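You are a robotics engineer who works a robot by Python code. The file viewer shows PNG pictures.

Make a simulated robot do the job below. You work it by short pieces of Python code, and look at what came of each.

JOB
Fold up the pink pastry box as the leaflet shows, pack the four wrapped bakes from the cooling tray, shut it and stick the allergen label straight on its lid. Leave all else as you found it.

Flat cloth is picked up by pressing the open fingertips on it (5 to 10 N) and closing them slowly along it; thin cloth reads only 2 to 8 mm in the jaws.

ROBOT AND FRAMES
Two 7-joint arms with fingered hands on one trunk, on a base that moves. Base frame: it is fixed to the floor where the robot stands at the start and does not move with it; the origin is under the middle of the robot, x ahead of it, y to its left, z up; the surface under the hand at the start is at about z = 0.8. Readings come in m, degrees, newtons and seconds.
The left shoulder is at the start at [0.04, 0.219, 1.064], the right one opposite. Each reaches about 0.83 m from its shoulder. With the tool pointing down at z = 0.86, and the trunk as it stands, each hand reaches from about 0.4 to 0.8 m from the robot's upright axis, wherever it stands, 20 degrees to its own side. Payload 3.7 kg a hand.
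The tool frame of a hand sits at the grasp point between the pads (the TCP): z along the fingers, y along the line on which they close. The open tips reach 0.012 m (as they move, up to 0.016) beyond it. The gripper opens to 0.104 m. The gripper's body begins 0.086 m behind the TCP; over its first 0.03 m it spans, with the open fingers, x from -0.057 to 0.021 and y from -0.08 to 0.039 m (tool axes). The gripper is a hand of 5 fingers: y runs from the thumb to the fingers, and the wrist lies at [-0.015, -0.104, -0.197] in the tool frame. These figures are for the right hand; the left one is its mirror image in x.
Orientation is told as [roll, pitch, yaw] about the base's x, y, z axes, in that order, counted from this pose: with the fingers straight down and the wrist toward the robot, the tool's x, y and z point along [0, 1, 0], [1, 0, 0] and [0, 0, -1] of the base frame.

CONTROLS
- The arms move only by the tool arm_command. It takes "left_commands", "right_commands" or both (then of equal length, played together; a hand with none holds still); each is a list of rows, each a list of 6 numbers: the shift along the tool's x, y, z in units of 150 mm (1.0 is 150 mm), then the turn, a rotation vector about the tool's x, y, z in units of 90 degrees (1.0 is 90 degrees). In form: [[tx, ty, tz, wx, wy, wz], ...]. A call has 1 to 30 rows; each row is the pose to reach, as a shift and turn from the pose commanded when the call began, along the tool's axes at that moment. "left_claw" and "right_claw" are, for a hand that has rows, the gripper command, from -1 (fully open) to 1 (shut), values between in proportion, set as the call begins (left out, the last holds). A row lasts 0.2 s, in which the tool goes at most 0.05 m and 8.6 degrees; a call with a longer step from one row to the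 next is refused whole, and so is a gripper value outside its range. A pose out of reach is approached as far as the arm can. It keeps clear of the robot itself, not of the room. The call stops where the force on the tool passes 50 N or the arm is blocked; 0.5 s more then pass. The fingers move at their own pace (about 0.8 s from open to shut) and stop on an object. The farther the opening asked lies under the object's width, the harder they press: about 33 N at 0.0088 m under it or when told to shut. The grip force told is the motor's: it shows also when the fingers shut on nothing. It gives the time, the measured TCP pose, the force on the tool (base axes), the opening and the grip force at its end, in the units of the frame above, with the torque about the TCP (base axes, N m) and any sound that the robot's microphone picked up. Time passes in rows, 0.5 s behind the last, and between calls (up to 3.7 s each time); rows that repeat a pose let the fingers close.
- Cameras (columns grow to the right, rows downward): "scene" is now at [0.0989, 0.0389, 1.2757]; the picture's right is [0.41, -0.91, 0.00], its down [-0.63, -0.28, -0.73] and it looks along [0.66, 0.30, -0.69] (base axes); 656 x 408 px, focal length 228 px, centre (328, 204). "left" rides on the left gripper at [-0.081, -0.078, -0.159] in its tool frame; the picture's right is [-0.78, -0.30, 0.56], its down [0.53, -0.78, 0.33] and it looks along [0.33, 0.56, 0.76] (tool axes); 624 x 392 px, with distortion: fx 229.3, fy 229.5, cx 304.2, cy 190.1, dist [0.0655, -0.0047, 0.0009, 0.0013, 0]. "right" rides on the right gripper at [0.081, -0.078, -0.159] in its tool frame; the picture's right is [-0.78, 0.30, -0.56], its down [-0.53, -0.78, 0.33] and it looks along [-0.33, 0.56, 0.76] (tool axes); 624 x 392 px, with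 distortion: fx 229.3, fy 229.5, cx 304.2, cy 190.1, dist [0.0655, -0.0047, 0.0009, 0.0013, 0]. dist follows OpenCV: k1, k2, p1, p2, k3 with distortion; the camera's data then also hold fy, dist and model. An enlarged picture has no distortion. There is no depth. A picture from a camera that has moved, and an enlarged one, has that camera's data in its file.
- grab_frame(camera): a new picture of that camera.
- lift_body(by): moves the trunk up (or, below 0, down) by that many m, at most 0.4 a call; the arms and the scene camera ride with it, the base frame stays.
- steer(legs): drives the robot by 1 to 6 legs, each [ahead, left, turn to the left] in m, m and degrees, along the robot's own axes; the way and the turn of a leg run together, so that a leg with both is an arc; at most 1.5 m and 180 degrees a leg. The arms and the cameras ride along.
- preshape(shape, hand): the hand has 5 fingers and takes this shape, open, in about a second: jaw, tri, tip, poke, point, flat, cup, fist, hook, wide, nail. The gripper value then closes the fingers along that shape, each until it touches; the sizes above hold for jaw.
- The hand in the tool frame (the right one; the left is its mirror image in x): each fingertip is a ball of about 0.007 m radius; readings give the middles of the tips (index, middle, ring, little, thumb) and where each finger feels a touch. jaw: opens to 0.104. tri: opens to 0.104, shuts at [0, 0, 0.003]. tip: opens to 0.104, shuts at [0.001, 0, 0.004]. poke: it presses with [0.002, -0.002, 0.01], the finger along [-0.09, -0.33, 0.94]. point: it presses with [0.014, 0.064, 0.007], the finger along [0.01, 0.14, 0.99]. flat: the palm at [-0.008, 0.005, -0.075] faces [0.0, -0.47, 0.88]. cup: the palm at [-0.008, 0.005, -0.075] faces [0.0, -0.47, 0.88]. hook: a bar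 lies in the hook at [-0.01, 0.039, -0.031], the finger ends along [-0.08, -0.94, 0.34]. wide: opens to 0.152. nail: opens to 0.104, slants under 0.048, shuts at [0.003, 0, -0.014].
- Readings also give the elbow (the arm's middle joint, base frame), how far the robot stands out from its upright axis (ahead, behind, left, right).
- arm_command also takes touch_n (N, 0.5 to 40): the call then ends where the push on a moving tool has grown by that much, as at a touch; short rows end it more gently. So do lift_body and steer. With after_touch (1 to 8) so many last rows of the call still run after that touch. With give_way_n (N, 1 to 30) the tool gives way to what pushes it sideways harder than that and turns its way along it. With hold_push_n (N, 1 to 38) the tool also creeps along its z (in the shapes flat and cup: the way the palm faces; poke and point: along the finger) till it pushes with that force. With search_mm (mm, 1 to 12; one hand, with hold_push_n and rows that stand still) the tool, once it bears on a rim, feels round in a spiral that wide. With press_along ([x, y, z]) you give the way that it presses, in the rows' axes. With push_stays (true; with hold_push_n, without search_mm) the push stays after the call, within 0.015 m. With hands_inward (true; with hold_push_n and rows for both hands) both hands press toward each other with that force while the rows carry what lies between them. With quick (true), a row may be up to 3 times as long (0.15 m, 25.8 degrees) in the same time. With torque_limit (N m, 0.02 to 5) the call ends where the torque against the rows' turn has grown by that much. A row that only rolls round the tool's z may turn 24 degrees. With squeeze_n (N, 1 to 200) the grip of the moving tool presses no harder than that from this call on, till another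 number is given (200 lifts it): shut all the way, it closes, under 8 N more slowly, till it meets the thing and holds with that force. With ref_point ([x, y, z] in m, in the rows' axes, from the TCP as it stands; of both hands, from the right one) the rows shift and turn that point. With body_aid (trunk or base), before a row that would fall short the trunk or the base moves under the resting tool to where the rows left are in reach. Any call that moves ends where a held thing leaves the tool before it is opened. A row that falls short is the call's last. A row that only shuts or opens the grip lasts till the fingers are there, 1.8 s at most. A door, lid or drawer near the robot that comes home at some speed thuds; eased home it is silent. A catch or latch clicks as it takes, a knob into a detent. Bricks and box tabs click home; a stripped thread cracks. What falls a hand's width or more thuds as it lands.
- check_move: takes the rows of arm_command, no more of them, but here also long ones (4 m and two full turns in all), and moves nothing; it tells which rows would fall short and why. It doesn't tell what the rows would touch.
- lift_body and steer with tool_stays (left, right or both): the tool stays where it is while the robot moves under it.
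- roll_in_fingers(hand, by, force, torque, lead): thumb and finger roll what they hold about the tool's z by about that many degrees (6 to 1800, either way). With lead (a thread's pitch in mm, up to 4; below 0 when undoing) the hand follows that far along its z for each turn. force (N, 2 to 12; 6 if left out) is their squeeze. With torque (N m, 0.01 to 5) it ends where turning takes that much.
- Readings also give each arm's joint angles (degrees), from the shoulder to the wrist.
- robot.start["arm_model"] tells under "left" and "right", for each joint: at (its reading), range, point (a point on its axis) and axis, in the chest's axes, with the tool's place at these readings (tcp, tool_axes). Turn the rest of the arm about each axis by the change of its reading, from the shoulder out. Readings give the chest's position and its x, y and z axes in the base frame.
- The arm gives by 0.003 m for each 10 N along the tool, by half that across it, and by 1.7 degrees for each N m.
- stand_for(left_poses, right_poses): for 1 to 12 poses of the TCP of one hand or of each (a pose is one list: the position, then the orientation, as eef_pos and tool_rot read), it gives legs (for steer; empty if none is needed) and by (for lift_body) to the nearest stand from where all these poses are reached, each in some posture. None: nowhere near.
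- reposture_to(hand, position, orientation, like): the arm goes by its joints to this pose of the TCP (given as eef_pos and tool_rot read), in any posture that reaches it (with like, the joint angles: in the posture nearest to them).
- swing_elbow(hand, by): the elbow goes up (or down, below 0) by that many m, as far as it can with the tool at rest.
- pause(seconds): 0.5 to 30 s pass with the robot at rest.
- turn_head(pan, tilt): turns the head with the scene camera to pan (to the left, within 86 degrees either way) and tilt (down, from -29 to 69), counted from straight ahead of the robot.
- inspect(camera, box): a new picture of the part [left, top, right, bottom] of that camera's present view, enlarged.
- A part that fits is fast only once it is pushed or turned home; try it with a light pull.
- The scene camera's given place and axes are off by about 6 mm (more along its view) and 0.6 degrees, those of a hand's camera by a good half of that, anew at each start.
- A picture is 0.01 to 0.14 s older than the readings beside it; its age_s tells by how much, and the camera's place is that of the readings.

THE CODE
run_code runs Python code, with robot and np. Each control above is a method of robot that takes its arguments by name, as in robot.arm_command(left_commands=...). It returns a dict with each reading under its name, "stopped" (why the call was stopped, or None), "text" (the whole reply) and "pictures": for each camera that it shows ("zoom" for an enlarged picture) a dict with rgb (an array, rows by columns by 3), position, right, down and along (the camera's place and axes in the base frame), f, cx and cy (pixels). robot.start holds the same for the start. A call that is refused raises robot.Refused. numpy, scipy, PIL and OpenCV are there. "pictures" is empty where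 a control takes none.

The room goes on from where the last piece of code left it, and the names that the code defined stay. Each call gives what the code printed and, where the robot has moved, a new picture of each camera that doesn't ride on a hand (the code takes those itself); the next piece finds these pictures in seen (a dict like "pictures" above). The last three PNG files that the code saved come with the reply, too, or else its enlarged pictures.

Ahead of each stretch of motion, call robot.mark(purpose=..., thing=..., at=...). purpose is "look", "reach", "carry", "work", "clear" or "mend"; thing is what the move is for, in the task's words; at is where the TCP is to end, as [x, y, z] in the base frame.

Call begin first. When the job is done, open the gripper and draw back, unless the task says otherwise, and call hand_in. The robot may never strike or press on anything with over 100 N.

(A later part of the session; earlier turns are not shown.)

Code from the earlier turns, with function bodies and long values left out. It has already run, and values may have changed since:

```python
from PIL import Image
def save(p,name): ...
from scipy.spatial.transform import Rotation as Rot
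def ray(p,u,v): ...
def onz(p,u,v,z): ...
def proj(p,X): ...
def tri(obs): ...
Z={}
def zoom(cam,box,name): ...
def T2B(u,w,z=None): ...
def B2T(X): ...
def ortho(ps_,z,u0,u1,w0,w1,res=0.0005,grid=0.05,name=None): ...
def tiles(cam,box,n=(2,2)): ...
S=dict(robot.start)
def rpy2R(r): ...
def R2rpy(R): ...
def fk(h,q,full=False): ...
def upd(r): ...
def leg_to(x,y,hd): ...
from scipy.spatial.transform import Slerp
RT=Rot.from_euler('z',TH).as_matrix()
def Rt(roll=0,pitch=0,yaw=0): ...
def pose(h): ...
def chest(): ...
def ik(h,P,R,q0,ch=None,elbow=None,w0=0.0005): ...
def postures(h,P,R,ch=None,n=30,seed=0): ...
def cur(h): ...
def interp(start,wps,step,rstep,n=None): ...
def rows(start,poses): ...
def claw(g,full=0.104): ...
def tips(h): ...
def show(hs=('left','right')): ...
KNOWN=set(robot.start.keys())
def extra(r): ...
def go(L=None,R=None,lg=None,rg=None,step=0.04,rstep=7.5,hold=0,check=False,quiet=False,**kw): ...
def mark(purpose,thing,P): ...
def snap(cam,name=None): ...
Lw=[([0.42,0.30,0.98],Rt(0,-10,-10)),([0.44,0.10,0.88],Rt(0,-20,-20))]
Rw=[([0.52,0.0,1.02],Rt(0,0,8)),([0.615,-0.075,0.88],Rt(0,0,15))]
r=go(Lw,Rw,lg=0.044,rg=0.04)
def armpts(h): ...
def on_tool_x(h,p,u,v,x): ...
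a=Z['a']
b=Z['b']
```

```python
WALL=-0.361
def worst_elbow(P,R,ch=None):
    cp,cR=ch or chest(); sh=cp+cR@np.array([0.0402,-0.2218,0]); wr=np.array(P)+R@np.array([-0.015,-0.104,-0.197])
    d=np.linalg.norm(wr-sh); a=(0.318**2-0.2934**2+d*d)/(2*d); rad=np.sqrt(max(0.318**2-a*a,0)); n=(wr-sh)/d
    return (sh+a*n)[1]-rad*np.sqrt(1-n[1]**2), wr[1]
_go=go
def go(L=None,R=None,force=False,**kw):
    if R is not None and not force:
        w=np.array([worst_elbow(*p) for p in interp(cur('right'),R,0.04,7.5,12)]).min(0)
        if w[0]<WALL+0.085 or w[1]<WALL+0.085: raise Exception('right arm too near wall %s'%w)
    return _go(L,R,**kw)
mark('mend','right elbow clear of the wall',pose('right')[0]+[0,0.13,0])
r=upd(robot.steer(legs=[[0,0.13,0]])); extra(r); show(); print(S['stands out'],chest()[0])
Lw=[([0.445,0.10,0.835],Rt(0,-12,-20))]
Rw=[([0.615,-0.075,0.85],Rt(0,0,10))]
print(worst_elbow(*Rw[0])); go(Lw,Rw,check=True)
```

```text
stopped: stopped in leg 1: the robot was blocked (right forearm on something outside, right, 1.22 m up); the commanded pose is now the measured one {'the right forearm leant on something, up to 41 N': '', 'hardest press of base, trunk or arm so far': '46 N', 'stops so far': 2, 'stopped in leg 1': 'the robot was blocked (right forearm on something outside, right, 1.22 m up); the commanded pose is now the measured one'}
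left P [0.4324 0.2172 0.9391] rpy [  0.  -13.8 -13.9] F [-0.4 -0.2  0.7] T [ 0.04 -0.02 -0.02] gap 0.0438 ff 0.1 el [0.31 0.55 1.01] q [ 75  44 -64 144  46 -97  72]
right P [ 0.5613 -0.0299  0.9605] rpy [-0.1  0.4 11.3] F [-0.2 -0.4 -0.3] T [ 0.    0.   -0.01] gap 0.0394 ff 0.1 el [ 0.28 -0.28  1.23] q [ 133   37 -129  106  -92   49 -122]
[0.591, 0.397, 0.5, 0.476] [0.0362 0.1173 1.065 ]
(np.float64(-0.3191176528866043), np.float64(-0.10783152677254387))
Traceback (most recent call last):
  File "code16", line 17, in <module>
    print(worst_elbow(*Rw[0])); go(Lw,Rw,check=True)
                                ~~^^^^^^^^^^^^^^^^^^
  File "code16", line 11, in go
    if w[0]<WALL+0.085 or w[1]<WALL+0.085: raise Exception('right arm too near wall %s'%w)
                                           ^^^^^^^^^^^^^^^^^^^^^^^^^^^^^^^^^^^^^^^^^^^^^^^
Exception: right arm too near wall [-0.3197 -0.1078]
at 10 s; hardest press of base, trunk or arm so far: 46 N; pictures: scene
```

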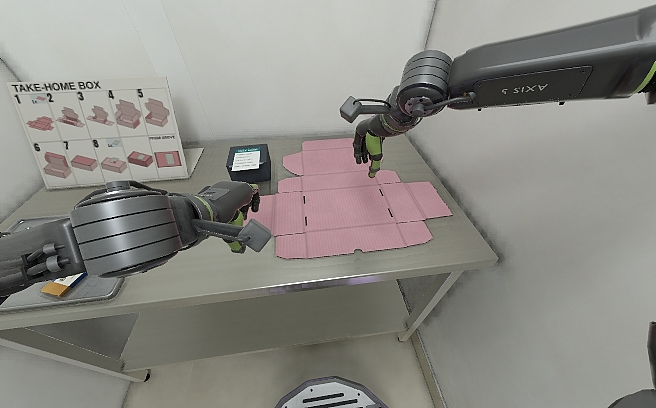

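```python
mark('mend','right elbow clear of the wall',pose('right')[0])
r=upd(robot.swing_elbow(hand='right',by=0.04)); extra(r); show(['right']); print(S['stands out'])
if S['stands out'][3]<0.46:
    mark('mend','right elbow clear of the wall',pose('right')[0]+[0,0.13,0])
    r=upd(robot.steer(legs=[[0,0.135,0]])); extra(r); show(); print(S['stands out'],chest()[0])
```

```text
stopped: None {'hardest press of base, trunk or arm so far': '46 N', 'stops so far': 2}
right P [ 0.56   -0.0299  0.9614] rpy [-0.2  0.3 11.3] F [-0.2 -0.3 -0.3] T [ 0.   -0.02  0.  ] gap 0.0394 ff 0.0 el [ 0.26 -0.25  1.28] q [ 141   30 -141  106  -85   39 -123]
[0.591, 0.397, 0.5, 0.445]
stopped: None {'hardest press of base, trunk or arm so far': '46 N', 'stops so far': 2}
left P [0.4308 0.3508 0.9387] rpy [ -0.1 -13.8 -13.9] F [-0.2  0.2 -0.2] T [0.01 0.04 0.01] gap 0.0438 ff 0.0 el [0.31 0.68 1.02] q [ 75  44 -64 144  46 -97  72]
right P [0.5596 0.1051 0.9605] rpy [-0.2  0.4 11.3] F [0.  0.  0.6] T [-0.04 -0.01  0.02] gap 0.0394 ff 0.0 el [ 0.26 -0.12  1.27] q [ 141   30 -141  106  -85   39 -122]
[0.591, 0.397, 0.501, 0.445] [0.0351 0.25   1.0649]
at 13 s; hardest press of base, trunk or arm so far: 46 N; pictures: scene
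```

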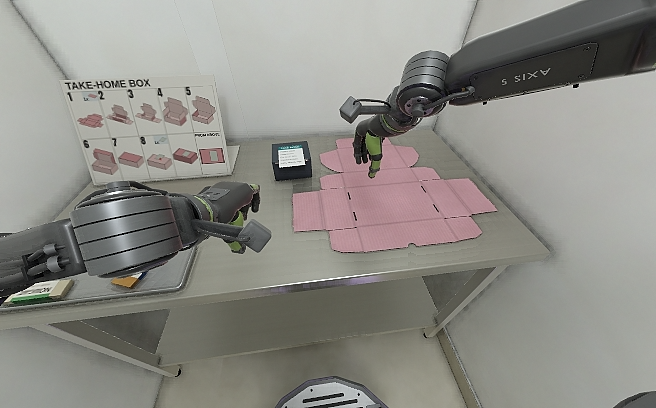

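```python
def at(pt,target,R): return (np.array(target,float)-R@np.array(pt,float),R)
TH_N=np.array([-0.001,-0.0303,-0.0151]); IX_N=np.array([-0.001,0.0294,-0.0144])
Rl=Rt(0,-12,-20)
Lw=[at(TH_N,[0.415,0.16,0.87],Rl),at(TH_N,[0.415,0.07,0.826],Rl)]
Rw=[([0.605,-0.04,0.88],Rt(0,0,5)),([0.615,-0.07,0.832],Rt(0,0,5))]
print(worst_elbow(*Rw[-1])); go(Lw,Rw,check=True)
mark('reach','pink pastry box',Rw[-1][0])
r=go(Lw,Rw); print(tips('left')[[0,4]],tips('right')); print(S['stands out'])
pl4=snap('left','l'); pr4=snap('right','r')
```

```text
(np.float64(-0.23387760897669904), np.float64(-0.09400711771713263))
8 every row is in reach
left fingertips at the last pose, as now bent (base frame): [[0.432, 0.188, 0.837], [0.394, 0.199, 0.863], [0.39, 0.215, 0.87], [0.388, 0.226, 0.877], [0.374, 0.19, 0.826]]
right fingertips at the last pose, as now bent (base frame): [[0.63, 0.132, 0.829], [0.637, 0.116, 0.829], [0.644, 0.101, 0.833], [0.651, 0.088, 0.845], [0.582, 0.105, 0.83]]
stopped: None {"left joints allow a turn about the tool's z of": [150.0, -40.0], "right joints allow a turn about the tool's z of": [140.0, -10.0], 'hardest press of base, trunk or arm so far': '46 N', 'stops so far': 2}
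left P [0.447  0.0603 0.8161] rpy [ -0.1 -11.9 -19.8] F [ 0.1  0.9 -0.4] T [-0.01 -0.05 -0.04] gap 0.0438 ff 0.1 el [0.37 0.41 0.96] q [ 71  -7 -89  99  23 -90  82]
right P [ 0.6152 -0.0732  0.8342] rpy [ 0.3 -0.1  5. ] F [1.  1.2 0.8] T [ 0.01 -0.03 -0.01] gap 0.0394 ff 0.1 el [ 0.26 -0.22  1.12] q [ 110   56 -125   91 -102   40 -140]
[[0.4709 0.0506 0.8363]
 [0.4158 0.0705 0.8246]] [[ 0.642  -0.0654  0.8303]
 [ 0.6425 -0.0823  0.8302]
 [ 0.6454 -0.0981  0.8341]
 [ 0.6487 -0.1131  0.8457]
 [ 0.5874 -0.0756  0.8311]]
[0.644, 0.397, 0.277, 0.55]
at 16 s; hardest press of base, trunk or arm so far: 46 N; pictures: scene, l.png, r.png
```

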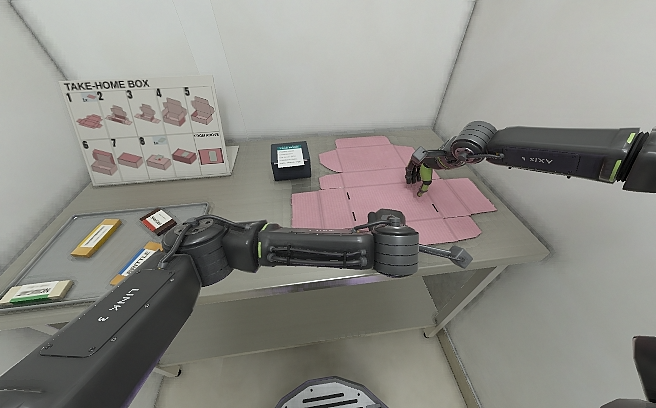

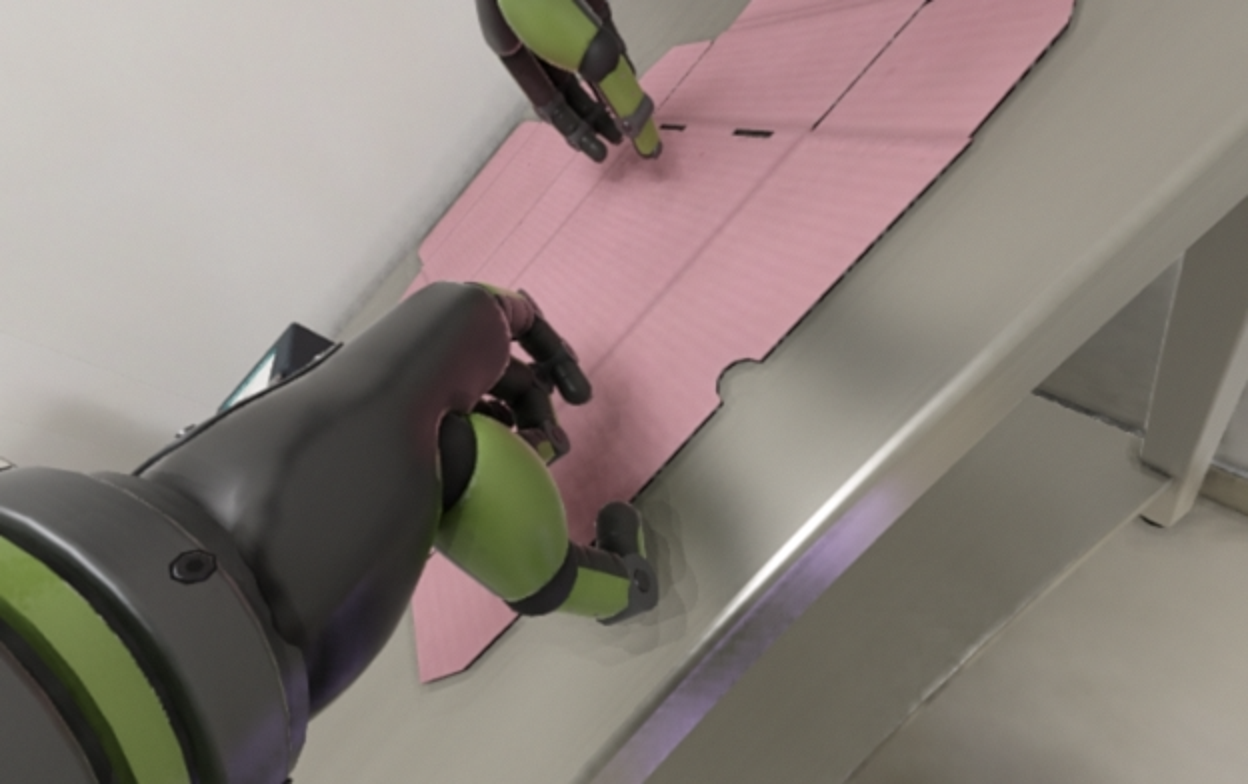

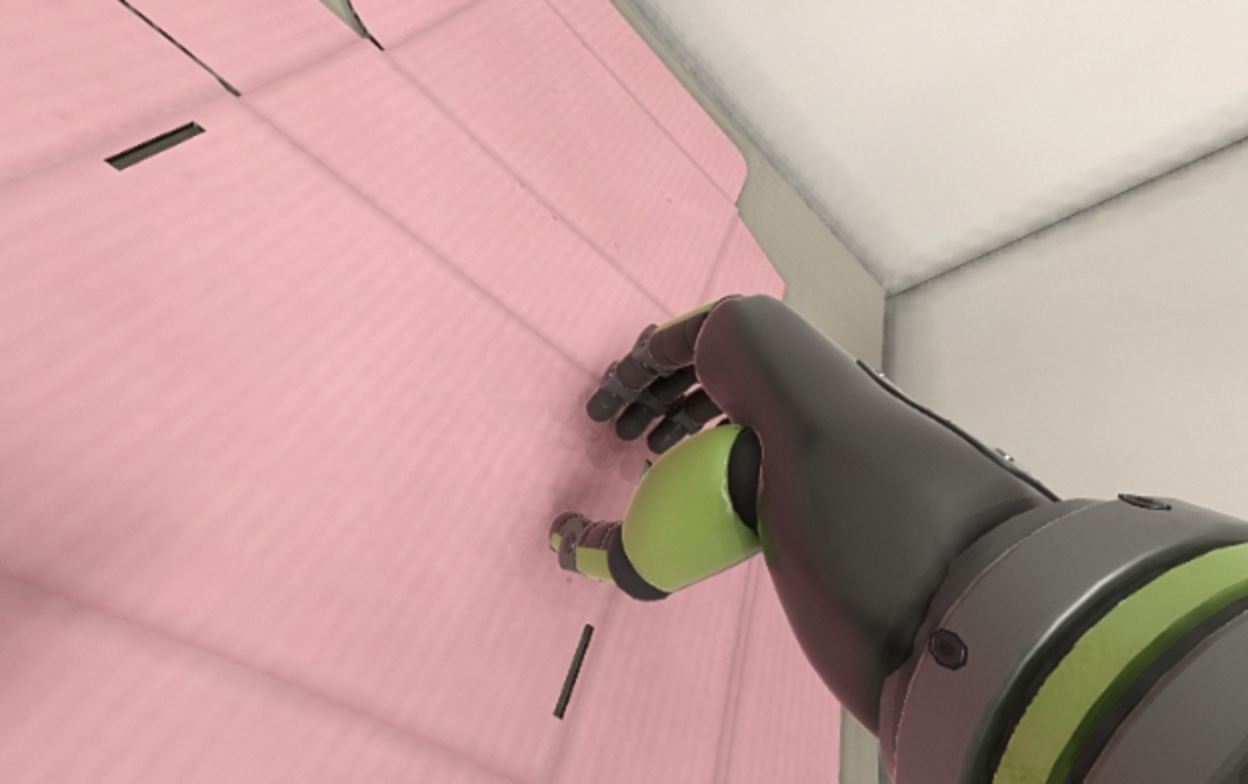

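```python
IGN=('joints allow','hardest press','stops so far')
def extra(r):
    ex={k:v for k,v in r.items() if k not in KNOWN and not any(i in k for i in IGN) and not k.startswith('stopped')}
    if r.get('stopped') or ex: print('stopped:',r.get('stopped'),ex)
def rel(h,d,R=None):
    P,R_=cur(h); return [(P+np.array(d,float),R_ if R is None else R)]
mark('work','pink pastry box',[0.615,-0.073,0.813])
r=go(R=rel('right',[0,0,-0.013]),hold=9,hold_push_n=10,push_stays=True); print(tips('right'))
mark('reach','front wall of the box',pose('left')[0]-[0,0,0.017])
r=go(L=rel('left',[0,0,-0.026]),step=0.004,touch_n=2.5); print(tips('left')[[0,4]],S['left_fingertips']); show(['right'])
zoom('left',[270,200,380,320],'a')
```

```text
stopped: None {'left_mean force': [0.06, -0.09, -0.15], 'right_mean force': [-0.3, -0.82, 8.66], 'right_still pressing with': 10, 'right_touch': [[0.0099, 0.0295, 0.0118], None, None, None, [0.0029, -0.0318, 0.0121]]}
right P [ 0.6157 -0.0705  0.8153] rpy [0.3 0.  5.1] F [-1.  -1.5  8.9] T [ 0.07 -0.01  0.06] gap 0.0408 ff 0.1 el [ 0.27 -0.22  1.11] q [ 107   55 -125   90 -104   38 -139]
[[ 0.6425 -0.0627  0.8113]
 [ 0.643  -0.0796  0.8112]
 [ 0.646  -0.0953  0.8152]
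 [ 0.6494 -0.1104  0.8268]
 [ 0.5866 -0.074   0.8121]]
stopped: stopped in row 7 (left hand): the force on the tool changed by as much as was asked; the commanded pose now lies on the row's line, as far along as the tool got {'left_touch': [None, None, None, None, [0.0036, -0.0322, -0.0067]], 'right_still pressing with': 10, 'right_touch': [[0.01, 0.0291, 0.0119], None, None, None, [0.0034, -0.032, 0.0127]]}
left P [0.4463 0.0598 0.8   ] rpy [ -0.  -11.9 -19.8] F [ 0.  -0.2  1. ] T [ 0.02  0.   -0.01] gap 0.0438 ff 0.0 el [0.37 0.41 0.96] q [ 70  -7 -91  97  22 -88  83]
[[0.4702 0.0501 0.8202]
 [0.4151 0.0699 0.8085]] [[-0.001, 0.0294, -0.0144], [0.0083, -0.0042, -0.0471], [0.0245, -0.0064, -0.0547], [0.0367, -0.0076, -0.0619], [-0.001, -0.0303, -0.0151]]
right P [ 0.6178 -0.0707  0.8141] rpy [ 0.4 -0.2  5.3] F [-2. -1.  9.] T [0.04 0.17 0.09] gap 0.0393 ff 0.1 el [ 0.27 -0.22  1.11] q [ 107   55 -125   90 -104   38 -139]
at 20 s; hardest press of base, trunk or arm so far: 46 N; pictures: scene, a.png
```

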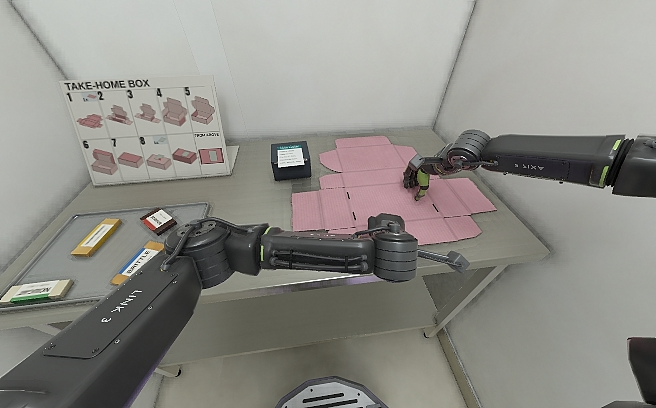

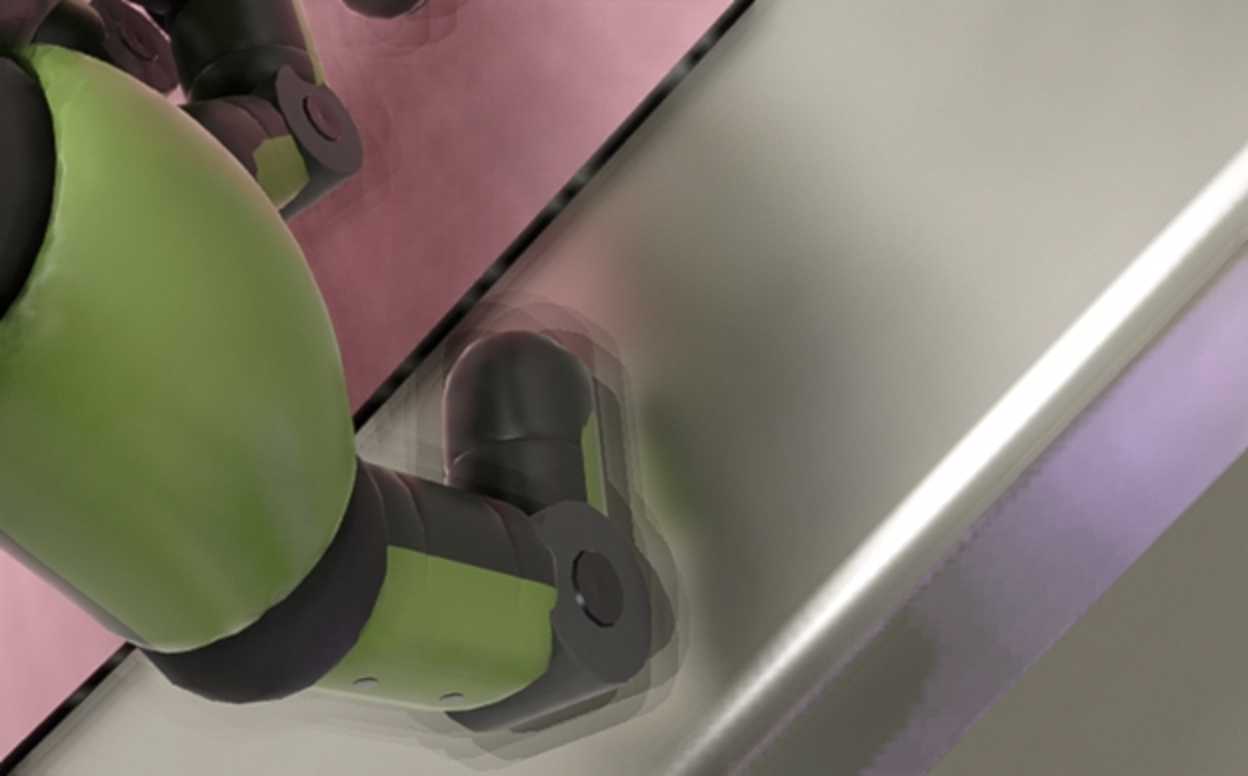

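```python
def onT(p,u,v,z): return RT.T@onz(p,u,v,z)
a=Z['a']; print(onT(a,600/2,147/2,0.803),onT(a,400/2,368/2,0.803),onT(a,612/2,160/2,0.800),onT(a,525/2,405/2,0.8085))
mark('work','front wall of the box',pose('left')[0]+[0.025,0,0])
r=go(L=rel('left',[0.026,0,-0.0006]),step=0.004,touch_n=5); print(tips('left')[[0,4]],S['left_fingertips']); show(['right'])
zoom('left',[270,200,380,320],'a')
```

```text
[0.4407 0.045  0.803 ] [0.44   0.0817 0.803 ] [0.4406 0.0454 0.8   ] [0.4182 0.0686 0.8085]
stopped: stopped in row 7 (left hand): the force on the tool changed by as much as was asked; the commanded pose now lies on the row's line, as far along as the tool got {'left_touch': [None, None, None, None, [0.002, -0.025, -0.0067]], 'right_still pressing with': 10, 'right_touch': [[0.01, 0.0286, 0.0116], None, None, None, [0.0054, -0.029, 0.0123]]}
left P [0.4684 0.0604 0.7997] rpy [ -0.  -11.9 -19.8] F [-2.5  0.8 -0.6] T [ 0.01 -0.01  0.  ] gap 0.0438 ff 0.0 el [0.37 0.42 0.96] q [ 71  -6 -90  94  23 -85  81]
[[0.4923 0.0507 0.8199]
 [0.4372 0.0706 0.8082]] [[-0.001, 0.0294, -0.0144], [0.0083, -0.0042, -0.0471], [0.0245, -0.0064, -0.0547], [0.0367, -0.0076, -0.0619], [-0.001, -0.0303, -0.0151]]
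right P [ 0.617  -0.0711  0.8149] rpy [ 0.5 -0.5  5. ] F [ 1.5 -0.   9.5] T [ 0.03  0.15 -0.06] gap 0.0404 ff 0.0 el [ 0.26 -0.22  1.11] q [ 107   55 -125   90 -105   37 -139]
at 22 s; hardest press of base, trunk or arm so far: 46 N; pictures: scene, a.png
```

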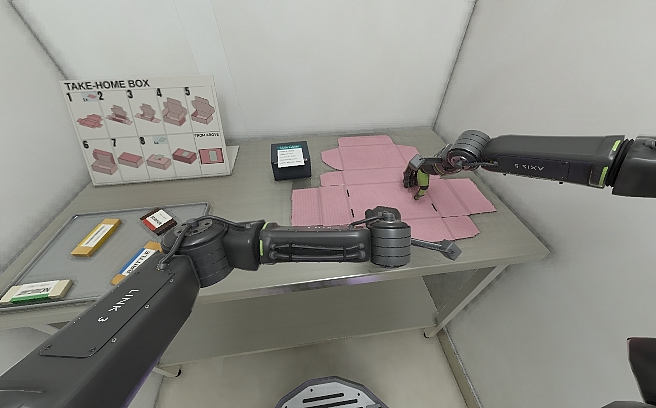

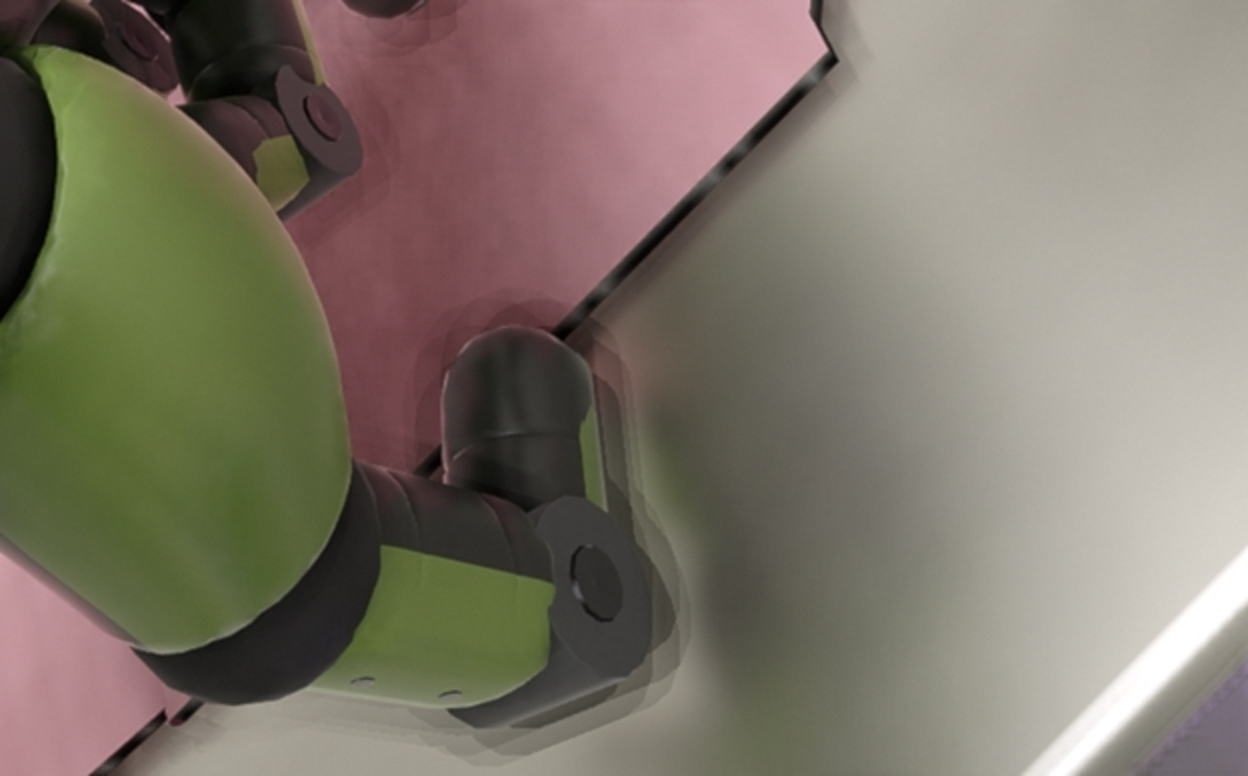

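```python
NAIL_T=np.array([0.002,-0.025,-0.0067])
P,R=cur('left'); N0=P+R@NAIL_T; print(N0)
hinge=np.array([N0[0]+0.078,N0[1],0.8025]); 
def arcF(th,r=0.0775): 
    t=np.radians(th); return hinge+np.array([-r*np.cos(t),0,r*np.sin(t)-0.0012*np.cos(t)])
Lw=[at(NAIL_T,arcF(t),R) for t in (0.5,4,8,12,16,20)]
mark('work','front wall of the box',Lw[-1][0])
d=np.array([np.cos(0.17),0,-np.sin(0.17)])
r=go(L=Lw,step=0.004,hold_push_n=5,press_along=[float(v) for v in R.T@d]); show(['right'])
pl5=snap('left','l')
```

```text
[0.4451 0.0709 0.8012]
stopped: None {'right_still pressing with': 10, 'right_touch': [[0.0107, 0.0263, 0.0115], None, None, None, [0.0042, -0.0235, 0.011]]}
left P [0.4825 0.0583 0.8259] rpy [ -0.  -11.9 -19.8] F [0.5 0.7 0. ] T [0.   0.   0.03] gap 0.0438 ff 0.0 el [0.37 0.42 0.97] q [ 73  -6 -87  93  25 -85  78]
right P [ 0.6167 -0.071   0.8144] rpy [ 0.5 -0.6  5.1] F [ 1.4 -0.2  9.2] T [ 0.07  0.07 -0.02] gap 0.0372 ff 0.8 el [ 0.26 -0.22  1.11] q [ 107   55 -125   90 -105   37 -139]
at 24 s; hardest press of base, trunk or arm so far: 46 N; pictures: scene, l.png
```

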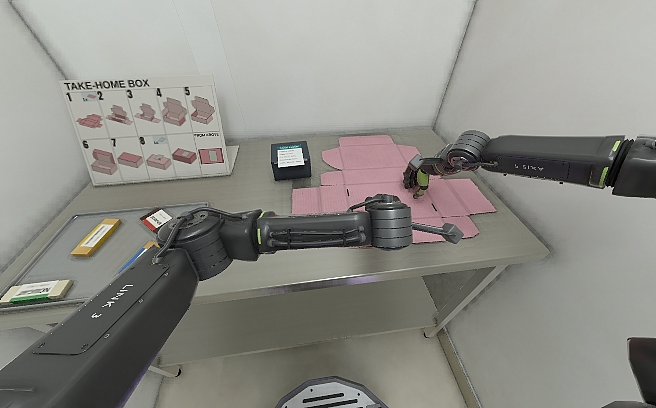

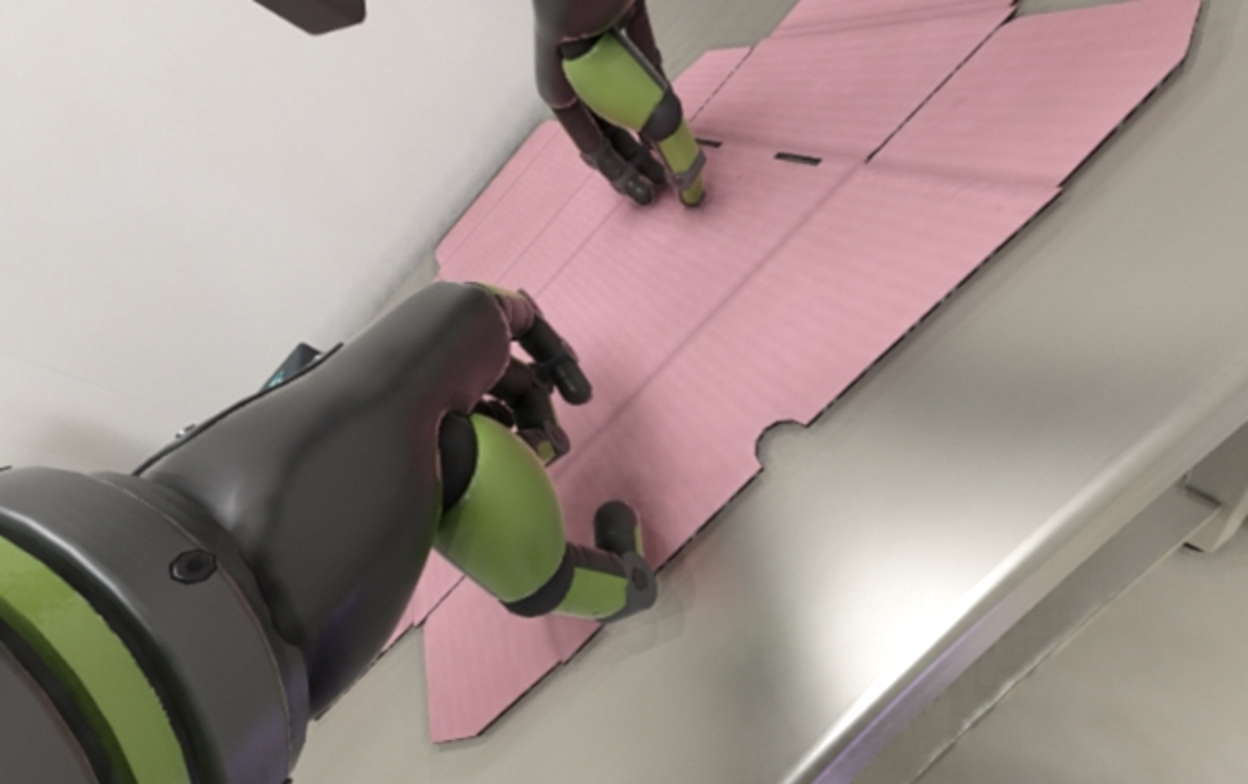

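```python
tl=tiles('left',[200,0,624,392],(3,3))
ps5=snap('scene'); ts=tiles('scene',[285,125,505,255],(2,2))
o1=ortho([pl5]+tl,0.803,0.40,0.72,-0.32,0.32,res=0.0005,name='o1.png')
o2=ortho([ps5]+ts,0.803,0.40,0.72,-0.32,0.32,res=0.0005,name='o2.png')
zoom('left',[340,170,450,260],'a')
print(S['right_fingertips'])
```

```text
[[0.0054, 0.0251, 0.0036], [-0.0103, 0.0262, 0.0025], [-0.0274, 0.028, 0.0], [-0.0426, 0.03, -0.0117], [0.0001, -0.0207, 0.0018]]
at 24 s; hardest press of base, trunk or arm so far: 46 N; pictures: o1.png, o2.png, a.png
```

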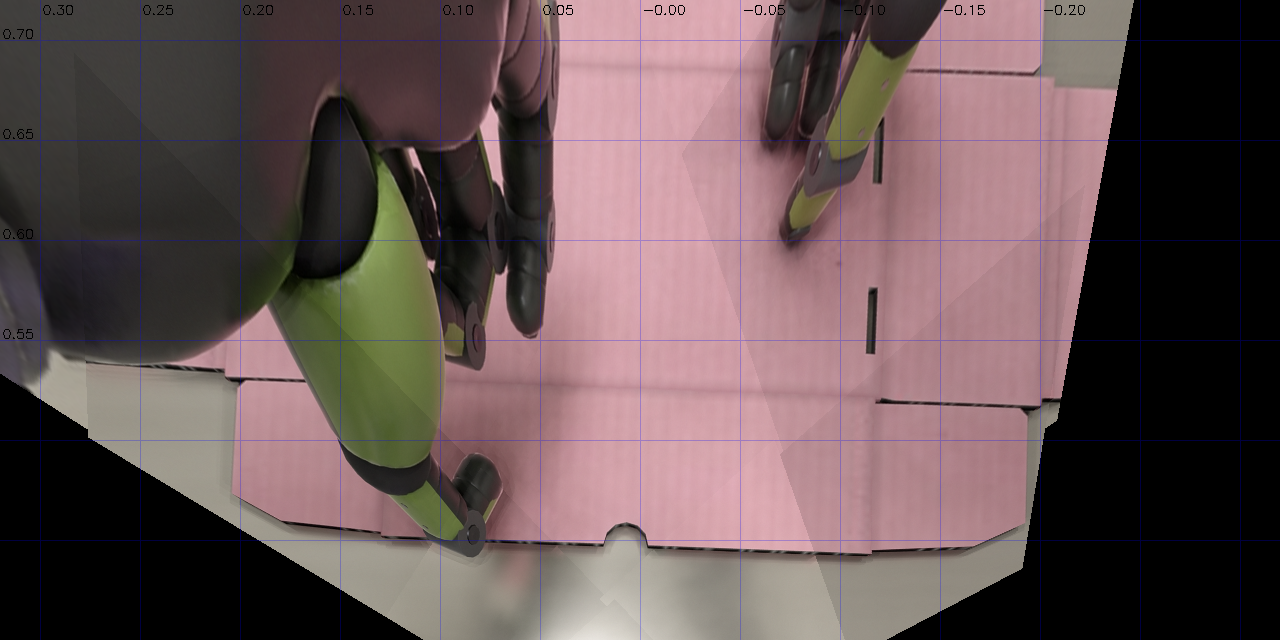

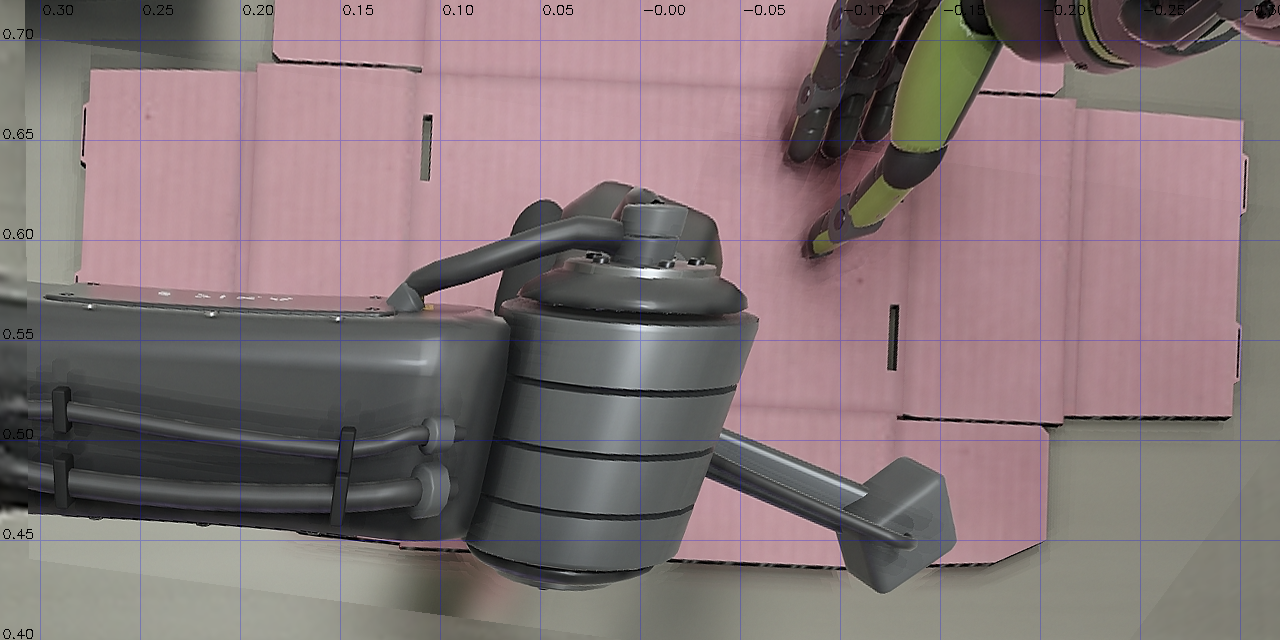

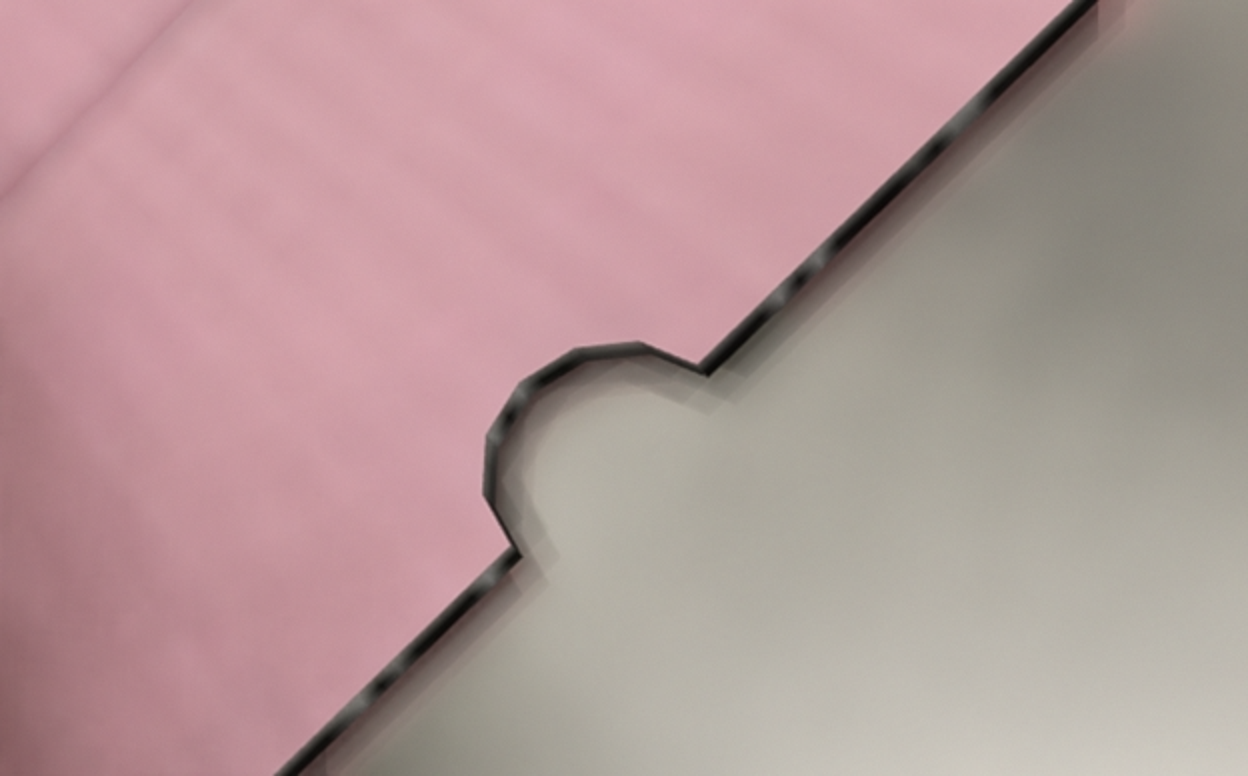

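```python
# table edge from the left camera
for uv in [(800,545),(1000,380),(640,690)]: print(onT(pl5,uv[0]/2,uv[1]/2,0.80))
zoom('left',[400,180,600,380],'a')
for pit,yaw in [(-35,-20),(-30,-35),(-26,-30)]:
    Rl=Rt(0,pit,yaw)
    print(pit,yaw); go(L=[at(TH_N,[0.33,0.085,0.84],Rl),at(TH_N,[0.33,0.085,0.788],Rl),at(TH_N,[0.357,0.085,0.788],Rl)],check=True)
```

```text
[0.4207 0.0295 0.8   ]
[ 0.4148 -0.0491  0.8   ]
[0.4255 0.1056 0.8   ]
-35 -20
6 every row is in reach
left fingertips at the last pose, as now bent (base frame): [[0.364, 0.187, 0.82], [0.318, 0.2, 0.828], [0.312, 0.216, 0.833], [0.308, 0.227, 0.838], [0.315, 0.19, 0.787]]
-30 -35
6 every row is in reach
left fingertips at the last pose, as now bent (base frame): [[0.364, 0.174, 0.816], [0.324, 0.197, 0.828], [0.323, 0.214, 0.834], [0.322, 0.226, 0.839], [0.315, 0.19, 0.787]]
-26 -30
6 every row is in reach
left fingertips at the last pose, as now bent (base frame): [[0.367, 0.178, 0.812], [0.326, 0.197, 0.827], [0.324, 0.214, 0.833], [0.322, 0.226, 0.839], [0.315, 0.19, 0.787]]
at 24 s; hardest press of base, trunk or arm so far: 46 N; pictures: scene, a.png
```

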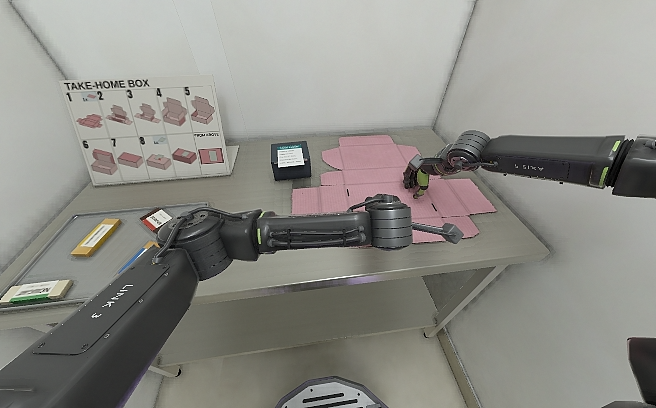

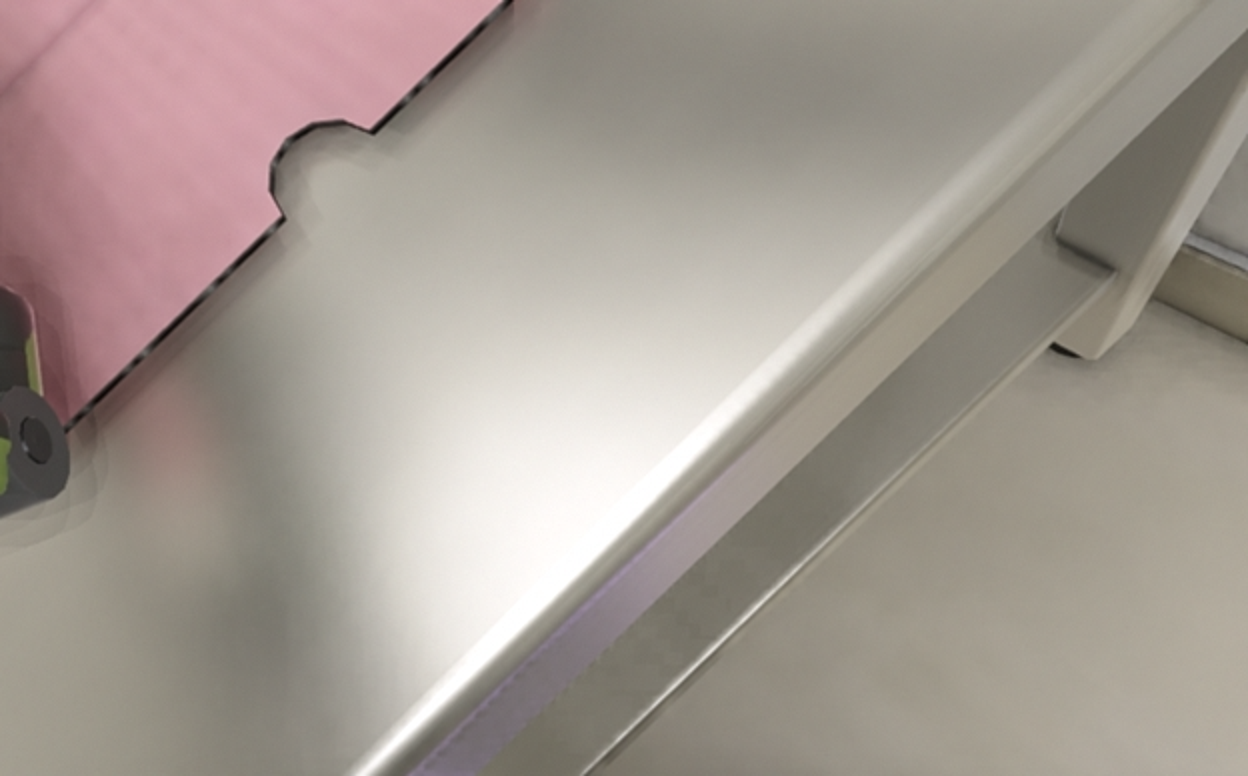

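```python
print(onT(Z['a'],715/2,470/2,0.796),onT(Z['a'],640/2,470/2,0.80))
Rl=Rt(0,-35,-20)
Lw=[at(TH_N,[0.35,0.085,0.845],Rt(0,-28,-20)),at(TH_N,[0.322,0.085,0.825],Rl),at(TH_N,[0.322,0.085,0.788],Rl)]
mark('reach','front wall of the box',Lw[-1][0])
r=go(L=Lw); print(tips('left')[[0,4]])
P,R=cur('right'); Rw=[(P+[-0.098,0,0],Rot.from_euler('z',2.3,degrees=True).as_matrix()@R)]
mark('work','pink pastry box',Rw[-1][0])
r=go(R=Rw,step=0.014,hold=2,hold_push_n=9,push_stays=True); print(S['right_fingertips'],S['stands out'])
pl6=snap('left','l'); ps6=snap('scene')
```

```text
[0.3804 0.0051 0.796 ] [0.3852 0.0118 0.8   ]
stopped: None {'right_still pressing with': 10, 'right_touch': [[0.0099, 0.0278, 0.0116], [-0.0091, 0.025, 0.0111], None, None, [0.0042, -0.0247, 0.0107]]}
left P [0.3574 0.0744 0.7915] rpy [  0.3 -34.8 -20.3] F [-0.9 -0.8  0.3] T [ 0.03 -0.01 -0.03] gap 0.0438 ff 0.0 el [0.31 0.41 0.86] q [  51   -6 -103  114  -22 -103   85]
[[0.372  0.0679 0.8201]
 [0.3256 0.085  0.7866]]
stopped: None {'left_mean force': [-0.02, 0.4, 0.51], 'right_mean force': [2.53, 0.68, 8.76], 'right_still pressing with': 9, 'right_touch': [[0.0107, 0.0293, 0.0119], [-0.0081, 0.0248, 0.0113], None, None, [0.0029, -0.0244, 0.0107]]}
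right P [ 0.5211 -0.0714  0.8147] rpy [ 0.2 -0.4  7.2] F [ 2.8 -1.2  9. ] T [-0.01  0.03 -0.02] gap 0.0393 ff 0.8 el [ 0.19 -0.26  1.1 ] q [ 111   71 -126  113 -118   44 -132]
[[0.0059, 0.028, 0.0041], [-0.0112, 0.0267, 0.0033], [-0.0274, 0.028, 0.0], [-0.0426, 0.03, -0.0117], [0.0002, -0.022, 0.0015]] [0.549, 0.398, 0.277, 0.59]
at 28 s; hardest press of base, trunk or arm so far: 46 N; pictures: scene, l.png
```

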